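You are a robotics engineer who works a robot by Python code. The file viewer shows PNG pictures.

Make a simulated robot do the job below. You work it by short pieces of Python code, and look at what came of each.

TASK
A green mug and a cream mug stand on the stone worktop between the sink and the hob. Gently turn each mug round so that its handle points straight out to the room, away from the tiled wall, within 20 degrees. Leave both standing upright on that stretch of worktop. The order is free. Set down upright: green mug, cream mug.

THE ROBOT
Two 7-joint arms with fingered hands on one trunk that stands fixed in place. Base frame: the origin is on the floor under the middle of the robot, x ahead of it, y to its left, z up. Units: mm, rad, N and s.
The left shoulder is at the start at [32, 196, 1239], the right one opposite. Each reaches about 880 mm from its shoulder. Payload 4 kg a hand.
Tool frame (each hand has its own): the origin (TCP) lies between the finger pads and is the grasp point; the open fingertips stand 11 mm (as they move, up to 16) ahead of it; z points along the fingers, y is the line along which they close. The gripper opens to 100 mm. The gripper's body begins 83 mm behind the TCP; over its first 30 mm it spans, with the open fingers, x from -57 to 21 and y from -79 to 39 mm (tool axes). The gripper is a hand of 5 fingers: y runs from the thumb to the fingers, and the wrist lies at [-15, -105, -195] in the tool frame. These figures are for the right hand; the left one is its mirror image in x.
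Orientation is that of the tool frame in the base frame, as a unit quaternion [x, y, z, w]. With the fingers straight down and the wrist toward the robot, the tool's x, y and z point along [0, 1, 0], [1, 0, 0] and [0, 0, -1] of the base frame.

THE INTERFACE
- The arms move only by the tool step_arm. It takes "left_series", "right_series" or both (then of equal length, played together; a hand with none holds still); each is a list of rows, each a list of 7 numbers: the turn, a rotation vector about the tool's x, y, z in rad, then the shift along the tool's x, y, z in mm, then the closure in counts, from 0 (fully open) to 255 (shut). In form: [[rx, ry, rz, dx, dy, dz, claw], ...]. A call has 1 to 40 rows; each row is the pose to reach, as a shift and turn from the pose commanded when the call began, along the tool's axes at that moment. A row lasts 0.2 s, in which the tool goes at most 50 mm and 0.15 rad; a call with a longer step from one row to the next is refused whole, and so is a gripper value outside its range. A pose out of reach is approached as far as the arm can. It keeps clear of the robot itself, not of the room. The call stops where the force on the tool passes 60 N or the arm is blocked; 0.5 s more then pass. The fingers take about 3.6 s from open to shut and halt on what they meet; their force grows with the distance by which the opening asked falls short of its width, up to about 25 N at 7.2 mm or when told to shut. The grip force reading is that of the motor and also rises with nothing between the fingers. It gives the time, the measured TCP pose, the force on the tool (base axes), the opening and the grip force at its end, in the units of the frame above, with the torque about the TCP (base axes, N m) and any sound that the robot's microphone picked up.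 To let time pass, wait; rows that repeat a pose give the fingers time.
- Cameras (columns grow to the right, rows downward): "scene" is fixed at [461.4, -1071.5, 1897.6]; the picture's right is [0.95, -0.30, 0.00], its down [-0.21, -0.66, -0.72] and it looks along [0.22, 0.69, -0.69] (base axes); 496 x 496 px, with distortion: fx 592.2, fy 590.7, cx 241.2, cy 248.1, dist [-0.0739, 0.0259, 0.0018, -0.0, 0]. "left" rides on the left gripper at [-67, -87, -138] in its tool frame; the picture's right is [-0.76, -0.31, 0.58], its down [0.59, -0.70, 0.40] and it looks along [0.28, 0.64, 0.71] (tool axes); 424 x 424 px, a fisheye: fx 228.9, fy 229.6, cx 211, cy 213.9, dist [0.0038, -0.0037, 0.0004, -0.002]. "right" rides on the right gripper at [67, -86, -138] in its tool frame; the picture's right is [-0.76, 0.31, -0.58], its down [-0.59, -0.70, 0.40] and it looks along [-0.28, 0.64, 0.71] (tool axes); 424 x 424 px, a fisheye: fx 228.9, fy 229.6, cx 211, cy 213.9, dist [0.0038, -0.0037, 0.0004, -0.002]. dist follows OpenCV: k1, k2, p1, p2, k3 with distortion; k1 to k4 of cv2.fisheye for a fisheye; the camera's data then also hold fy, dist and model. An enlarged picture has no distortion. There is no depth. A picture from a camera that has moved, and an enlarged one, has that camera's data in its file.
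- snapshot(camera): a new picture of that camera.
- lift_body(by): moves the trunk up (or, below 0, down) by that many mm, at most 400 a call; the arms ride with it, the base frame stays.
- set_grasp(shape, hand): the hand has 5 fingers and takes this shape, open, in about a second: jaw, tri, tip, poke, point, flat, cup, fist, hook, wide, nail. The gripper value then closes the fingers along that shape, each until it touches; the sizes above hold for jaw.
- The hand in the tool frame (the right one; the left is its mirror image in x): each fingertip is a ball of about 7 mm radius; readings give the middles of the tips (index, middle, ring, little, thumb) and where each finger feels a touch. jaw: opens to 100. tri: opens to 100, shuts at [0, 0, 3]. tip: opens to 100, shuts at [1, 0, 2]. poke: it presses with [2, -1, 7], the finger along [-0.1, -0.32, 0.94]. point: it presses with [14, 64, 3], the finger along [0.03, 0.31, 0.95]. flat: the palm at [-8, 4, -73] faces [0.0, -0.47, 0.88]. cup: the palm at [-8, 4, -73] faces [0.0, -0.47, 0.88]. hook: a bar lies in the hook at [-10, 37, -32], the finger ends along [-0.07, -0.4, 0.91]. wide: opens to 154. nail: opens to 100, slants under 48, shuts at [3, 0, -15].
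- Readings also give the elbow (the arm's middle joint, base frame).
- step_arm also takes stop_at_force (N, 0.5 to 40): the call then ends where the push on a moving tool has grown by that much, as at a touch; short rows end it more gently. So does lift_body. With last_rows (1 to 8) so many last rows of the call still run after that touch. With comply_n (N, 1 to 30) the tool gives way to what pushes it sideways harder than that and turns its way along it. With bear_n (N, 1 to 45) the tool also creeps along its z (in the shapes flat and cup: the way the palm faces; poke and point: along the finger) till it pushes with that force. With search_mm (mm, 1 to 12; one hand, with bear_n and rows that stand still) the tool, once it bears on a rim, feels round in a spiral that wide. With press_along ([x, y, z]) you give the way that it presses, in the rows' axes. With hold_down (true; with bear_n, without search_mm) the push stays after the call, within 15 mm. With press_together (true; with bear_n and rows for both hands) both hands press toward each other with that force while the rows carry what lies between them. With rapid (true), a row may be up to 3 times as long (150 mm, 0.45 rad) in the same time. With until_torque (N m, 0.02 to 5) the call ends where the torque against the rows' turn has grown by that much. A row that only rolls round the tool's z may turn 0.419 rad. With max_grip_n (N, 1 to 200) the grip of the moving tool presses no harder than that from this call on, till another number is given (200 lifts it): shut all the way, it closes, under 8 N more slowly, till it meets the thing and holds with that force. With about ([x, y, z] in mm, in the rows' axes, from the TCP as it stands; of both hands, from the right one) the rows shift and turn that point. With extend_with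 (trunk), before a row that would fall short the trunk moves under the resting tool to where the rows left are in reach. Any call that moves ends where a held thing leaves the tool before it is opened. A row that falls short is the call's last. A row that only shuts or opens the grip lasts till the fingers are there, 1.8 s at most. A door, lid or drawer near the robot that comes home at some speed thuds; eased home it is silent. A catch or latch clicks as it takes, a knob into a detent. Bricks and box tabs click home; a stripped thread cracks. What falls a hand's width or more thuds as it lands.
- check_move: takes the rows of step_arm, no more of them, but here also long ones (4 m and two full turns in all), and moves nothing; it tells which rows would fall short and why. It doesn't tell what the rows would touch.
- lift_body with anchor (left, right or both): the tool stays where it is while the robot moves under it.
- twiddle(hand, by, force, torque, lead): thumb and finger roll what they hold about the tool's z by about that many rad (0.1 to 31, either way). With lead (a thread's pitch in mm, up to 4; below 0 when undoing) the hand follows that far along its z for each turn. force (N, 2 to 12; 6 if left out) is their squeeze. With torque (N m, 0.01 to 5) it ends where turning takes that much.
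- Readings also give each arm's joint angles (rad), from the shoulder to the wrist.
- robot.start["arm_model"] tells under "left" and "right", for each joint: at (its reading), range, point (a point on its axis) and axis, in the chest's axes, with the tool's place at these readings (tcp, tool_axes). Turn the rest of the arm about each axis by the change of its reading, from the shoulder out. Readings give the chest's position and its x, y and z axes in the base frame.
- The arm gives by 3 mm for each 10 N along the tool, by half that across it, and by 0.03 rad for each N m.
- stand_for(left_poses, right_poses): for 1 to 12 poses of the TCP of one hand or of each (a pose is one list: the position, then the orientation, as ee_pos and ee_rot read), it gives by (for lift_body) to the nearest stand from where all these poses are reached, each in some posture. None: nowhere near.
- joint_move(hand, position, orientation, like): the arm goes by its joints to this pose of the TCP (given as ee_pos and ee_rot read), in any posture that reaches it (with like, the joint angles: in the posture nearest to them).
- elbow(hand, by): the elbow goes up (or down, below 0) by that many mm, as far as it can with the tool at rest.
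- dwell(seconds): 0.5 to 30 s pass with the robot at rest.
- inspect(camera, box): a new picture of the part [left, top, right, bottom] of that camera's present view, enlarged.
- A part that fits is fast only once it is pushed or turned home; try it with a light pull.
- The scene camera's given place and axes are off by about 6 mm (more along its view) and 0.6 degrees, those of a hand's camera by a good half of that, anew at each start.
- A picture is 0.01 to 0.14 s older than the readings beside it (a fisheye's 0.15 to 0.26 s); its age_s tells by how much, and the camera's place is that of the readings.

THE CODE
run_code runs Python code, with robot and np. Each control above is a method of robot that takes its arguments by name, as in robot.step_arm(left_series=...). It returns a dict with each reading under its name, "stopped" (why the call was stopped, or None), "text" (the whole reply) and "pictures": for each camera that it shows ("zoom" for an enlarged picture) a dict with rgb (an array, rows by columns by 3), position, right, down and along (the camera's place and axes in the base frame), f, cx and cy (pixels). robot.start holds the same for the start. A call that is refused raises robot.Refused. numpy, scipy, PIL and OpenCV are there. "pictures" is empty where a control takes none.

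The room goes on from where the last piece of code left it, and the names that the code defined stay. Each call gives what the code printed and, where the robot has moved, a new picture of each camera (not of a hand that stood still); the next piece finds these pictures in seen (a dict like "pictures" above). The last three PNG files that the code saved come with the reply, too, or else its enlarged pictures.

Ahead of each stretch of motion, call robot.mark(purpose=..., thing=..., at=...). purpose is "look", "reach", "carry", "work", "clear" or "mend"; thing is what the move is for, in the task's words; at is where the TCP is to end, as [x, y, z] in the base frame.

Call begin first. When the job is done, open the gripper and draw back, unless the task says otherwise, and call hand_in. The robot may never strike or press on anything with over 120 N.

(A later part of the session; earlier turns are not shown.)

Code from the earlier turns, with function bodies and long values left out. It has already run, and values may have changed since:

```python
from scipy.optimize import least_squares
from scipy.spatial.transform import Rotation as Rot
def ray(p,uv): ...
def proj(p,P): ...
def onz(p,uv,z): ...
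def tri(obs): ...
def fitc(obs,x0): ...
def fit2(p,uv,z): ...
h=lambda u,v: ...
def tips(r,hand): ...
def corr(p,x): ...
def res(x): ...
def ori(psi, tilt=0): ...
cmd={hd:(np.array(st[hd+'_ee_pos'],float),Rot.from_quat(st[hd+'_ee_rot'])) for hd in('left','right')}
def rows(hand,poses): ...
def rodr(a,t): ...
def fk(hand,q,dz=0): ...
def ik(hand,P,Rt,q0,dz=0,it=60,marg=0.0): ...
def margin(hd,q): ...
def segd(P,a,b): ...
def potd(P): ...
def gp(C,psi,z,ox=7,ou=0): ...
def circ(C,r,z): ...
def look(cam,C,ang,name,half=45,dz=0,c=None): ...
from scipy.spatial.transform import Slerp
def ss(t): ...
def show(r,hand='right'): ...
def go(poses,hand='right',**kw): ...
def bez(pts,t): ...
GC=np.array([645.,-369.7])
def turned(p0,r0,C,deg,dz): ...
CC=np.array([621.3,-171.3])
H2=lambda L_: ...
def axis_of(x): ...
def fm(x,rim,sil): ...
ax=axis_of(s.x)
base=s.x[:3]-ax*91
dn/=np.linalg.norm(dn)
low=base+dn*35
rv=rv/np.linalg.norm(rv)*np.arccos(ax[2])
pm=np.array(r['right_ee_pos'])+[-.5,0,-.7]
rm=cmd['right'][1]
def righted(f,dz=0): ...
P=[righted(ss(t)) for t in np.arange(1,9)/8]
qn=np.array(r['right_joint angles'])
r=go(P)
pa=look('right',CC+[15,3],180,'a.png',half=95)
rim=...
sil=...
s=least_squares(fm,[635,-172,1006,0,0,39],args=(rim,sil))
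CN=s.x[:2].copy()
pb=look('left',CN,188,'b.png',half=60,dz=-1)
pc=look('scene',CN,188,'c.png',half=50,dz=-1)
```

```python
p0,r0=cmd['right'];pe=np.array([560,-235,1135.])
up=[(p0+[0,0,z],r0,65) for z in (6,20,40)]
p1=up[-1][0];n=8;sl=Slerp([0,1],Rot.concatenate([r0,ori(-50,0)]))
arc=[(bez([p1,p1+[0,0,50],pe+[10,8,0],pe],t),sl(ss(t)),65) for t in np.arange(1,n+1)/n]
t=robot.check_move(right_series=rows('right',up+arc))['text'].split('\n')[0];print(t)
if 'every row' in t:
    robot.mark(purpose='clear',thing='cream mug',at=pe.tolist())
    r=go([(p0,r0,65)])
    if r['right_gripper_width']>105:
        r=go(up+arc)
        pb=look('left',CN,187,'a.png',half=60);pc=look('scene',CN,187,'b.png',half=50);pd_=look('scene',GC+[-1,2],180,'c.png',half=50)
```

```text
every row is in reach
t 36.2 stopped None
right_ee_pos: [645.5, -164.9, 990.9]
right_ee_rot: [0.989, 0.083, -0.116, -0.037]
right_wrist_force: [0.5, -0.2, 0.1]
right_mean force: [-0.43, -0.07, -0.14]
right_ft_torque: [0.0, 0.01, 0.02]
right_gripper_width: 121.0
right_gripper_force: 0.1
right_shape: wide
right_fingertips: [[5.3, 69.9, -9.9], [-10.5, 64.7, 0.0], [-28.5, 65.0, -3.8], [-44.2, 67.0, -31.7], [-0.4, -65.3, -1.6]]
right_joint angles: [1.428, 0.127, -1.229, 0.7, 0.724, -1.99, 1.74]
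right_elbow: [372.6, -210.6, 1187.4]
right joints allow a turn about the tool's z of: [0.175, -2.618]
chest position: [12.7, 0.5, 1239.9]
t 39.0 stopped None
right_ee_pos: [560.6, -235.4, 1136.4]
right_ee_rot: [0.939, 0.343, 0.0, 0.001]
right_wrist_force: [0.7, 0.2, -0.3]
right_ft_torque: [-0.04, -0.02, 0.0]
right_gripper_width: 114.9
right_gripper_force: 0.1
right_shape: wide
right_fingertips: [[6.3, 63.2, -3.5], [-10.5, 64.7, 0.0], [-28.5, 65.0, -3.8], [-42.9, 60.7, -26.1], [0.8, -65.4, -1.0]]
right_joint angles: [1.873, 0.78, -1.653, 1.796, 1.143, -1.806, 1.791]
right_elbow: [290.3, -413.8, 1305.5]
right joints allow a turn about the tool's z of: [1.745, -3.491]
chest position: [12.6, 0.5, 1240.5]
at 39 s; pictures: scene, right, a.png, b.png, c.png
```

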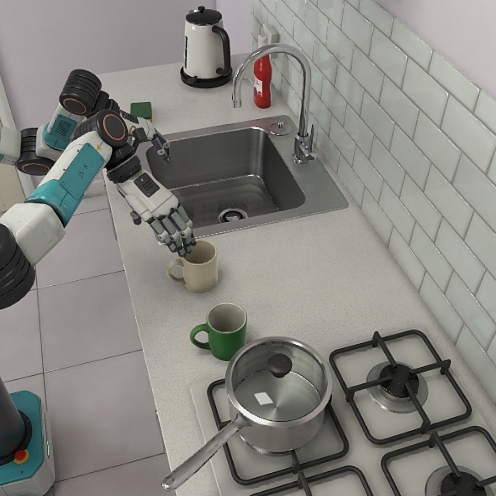

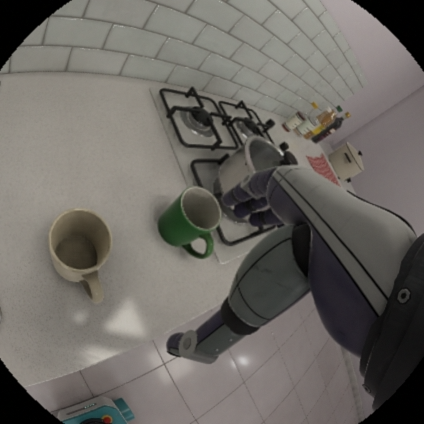

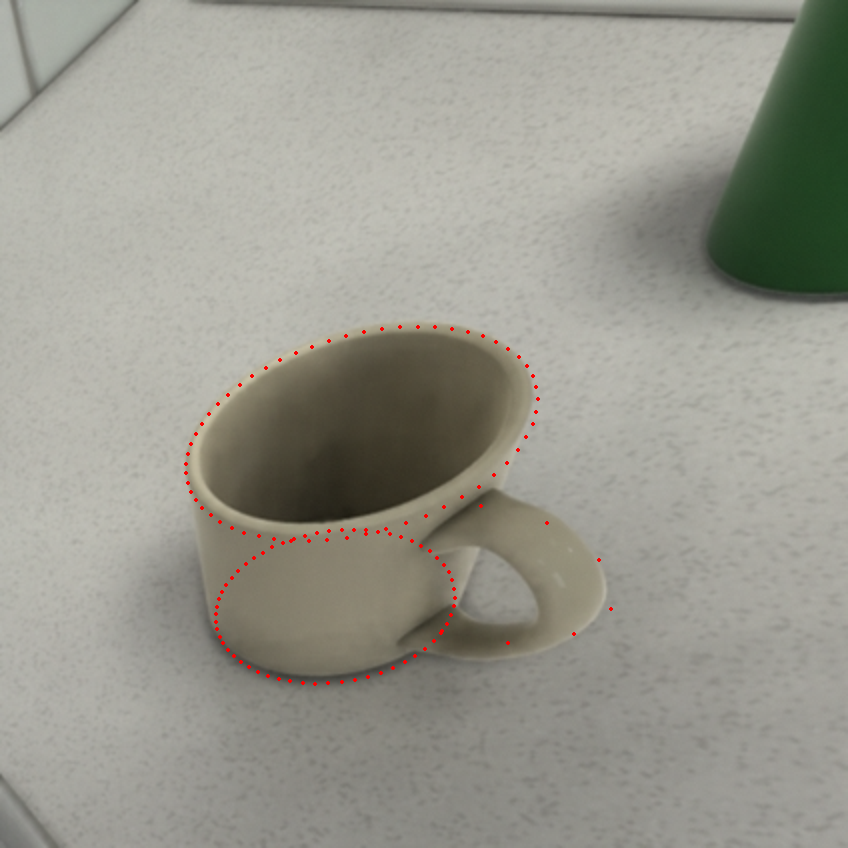

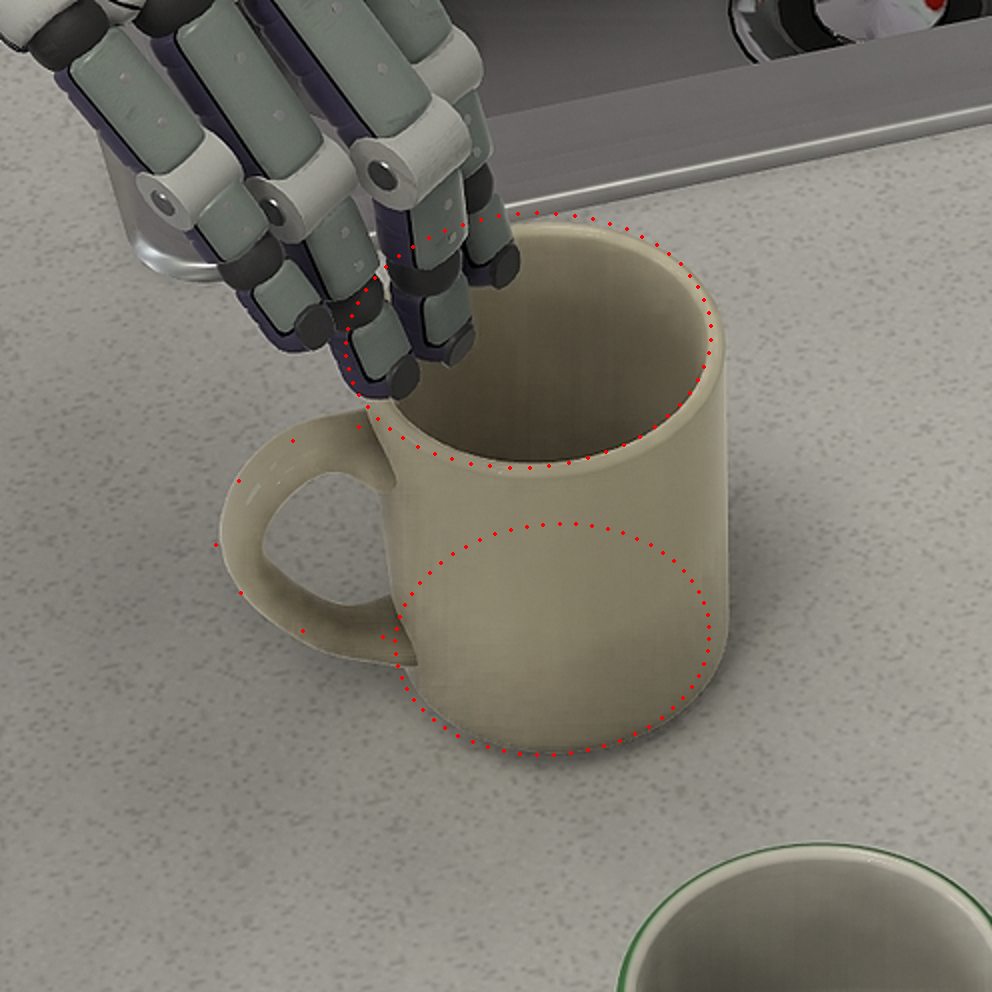

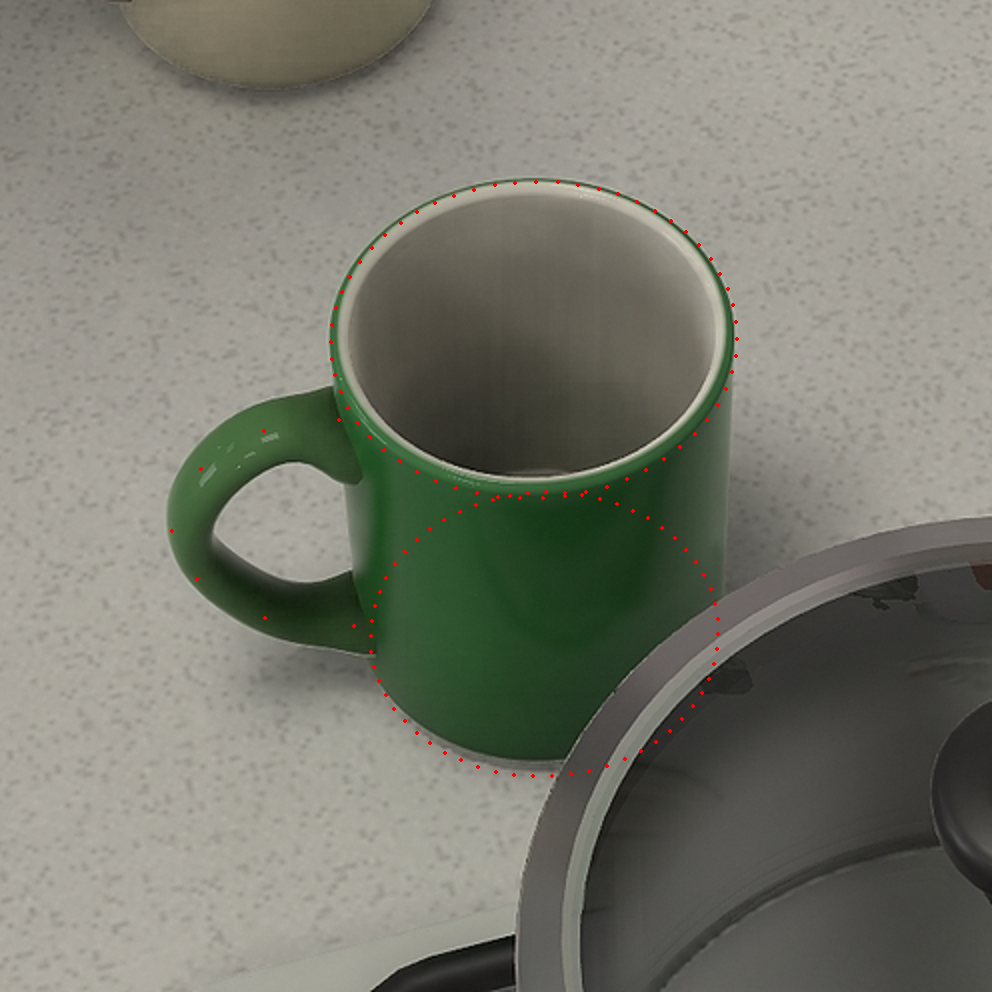

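Request:
hand_in()

```text
Handed in.
```

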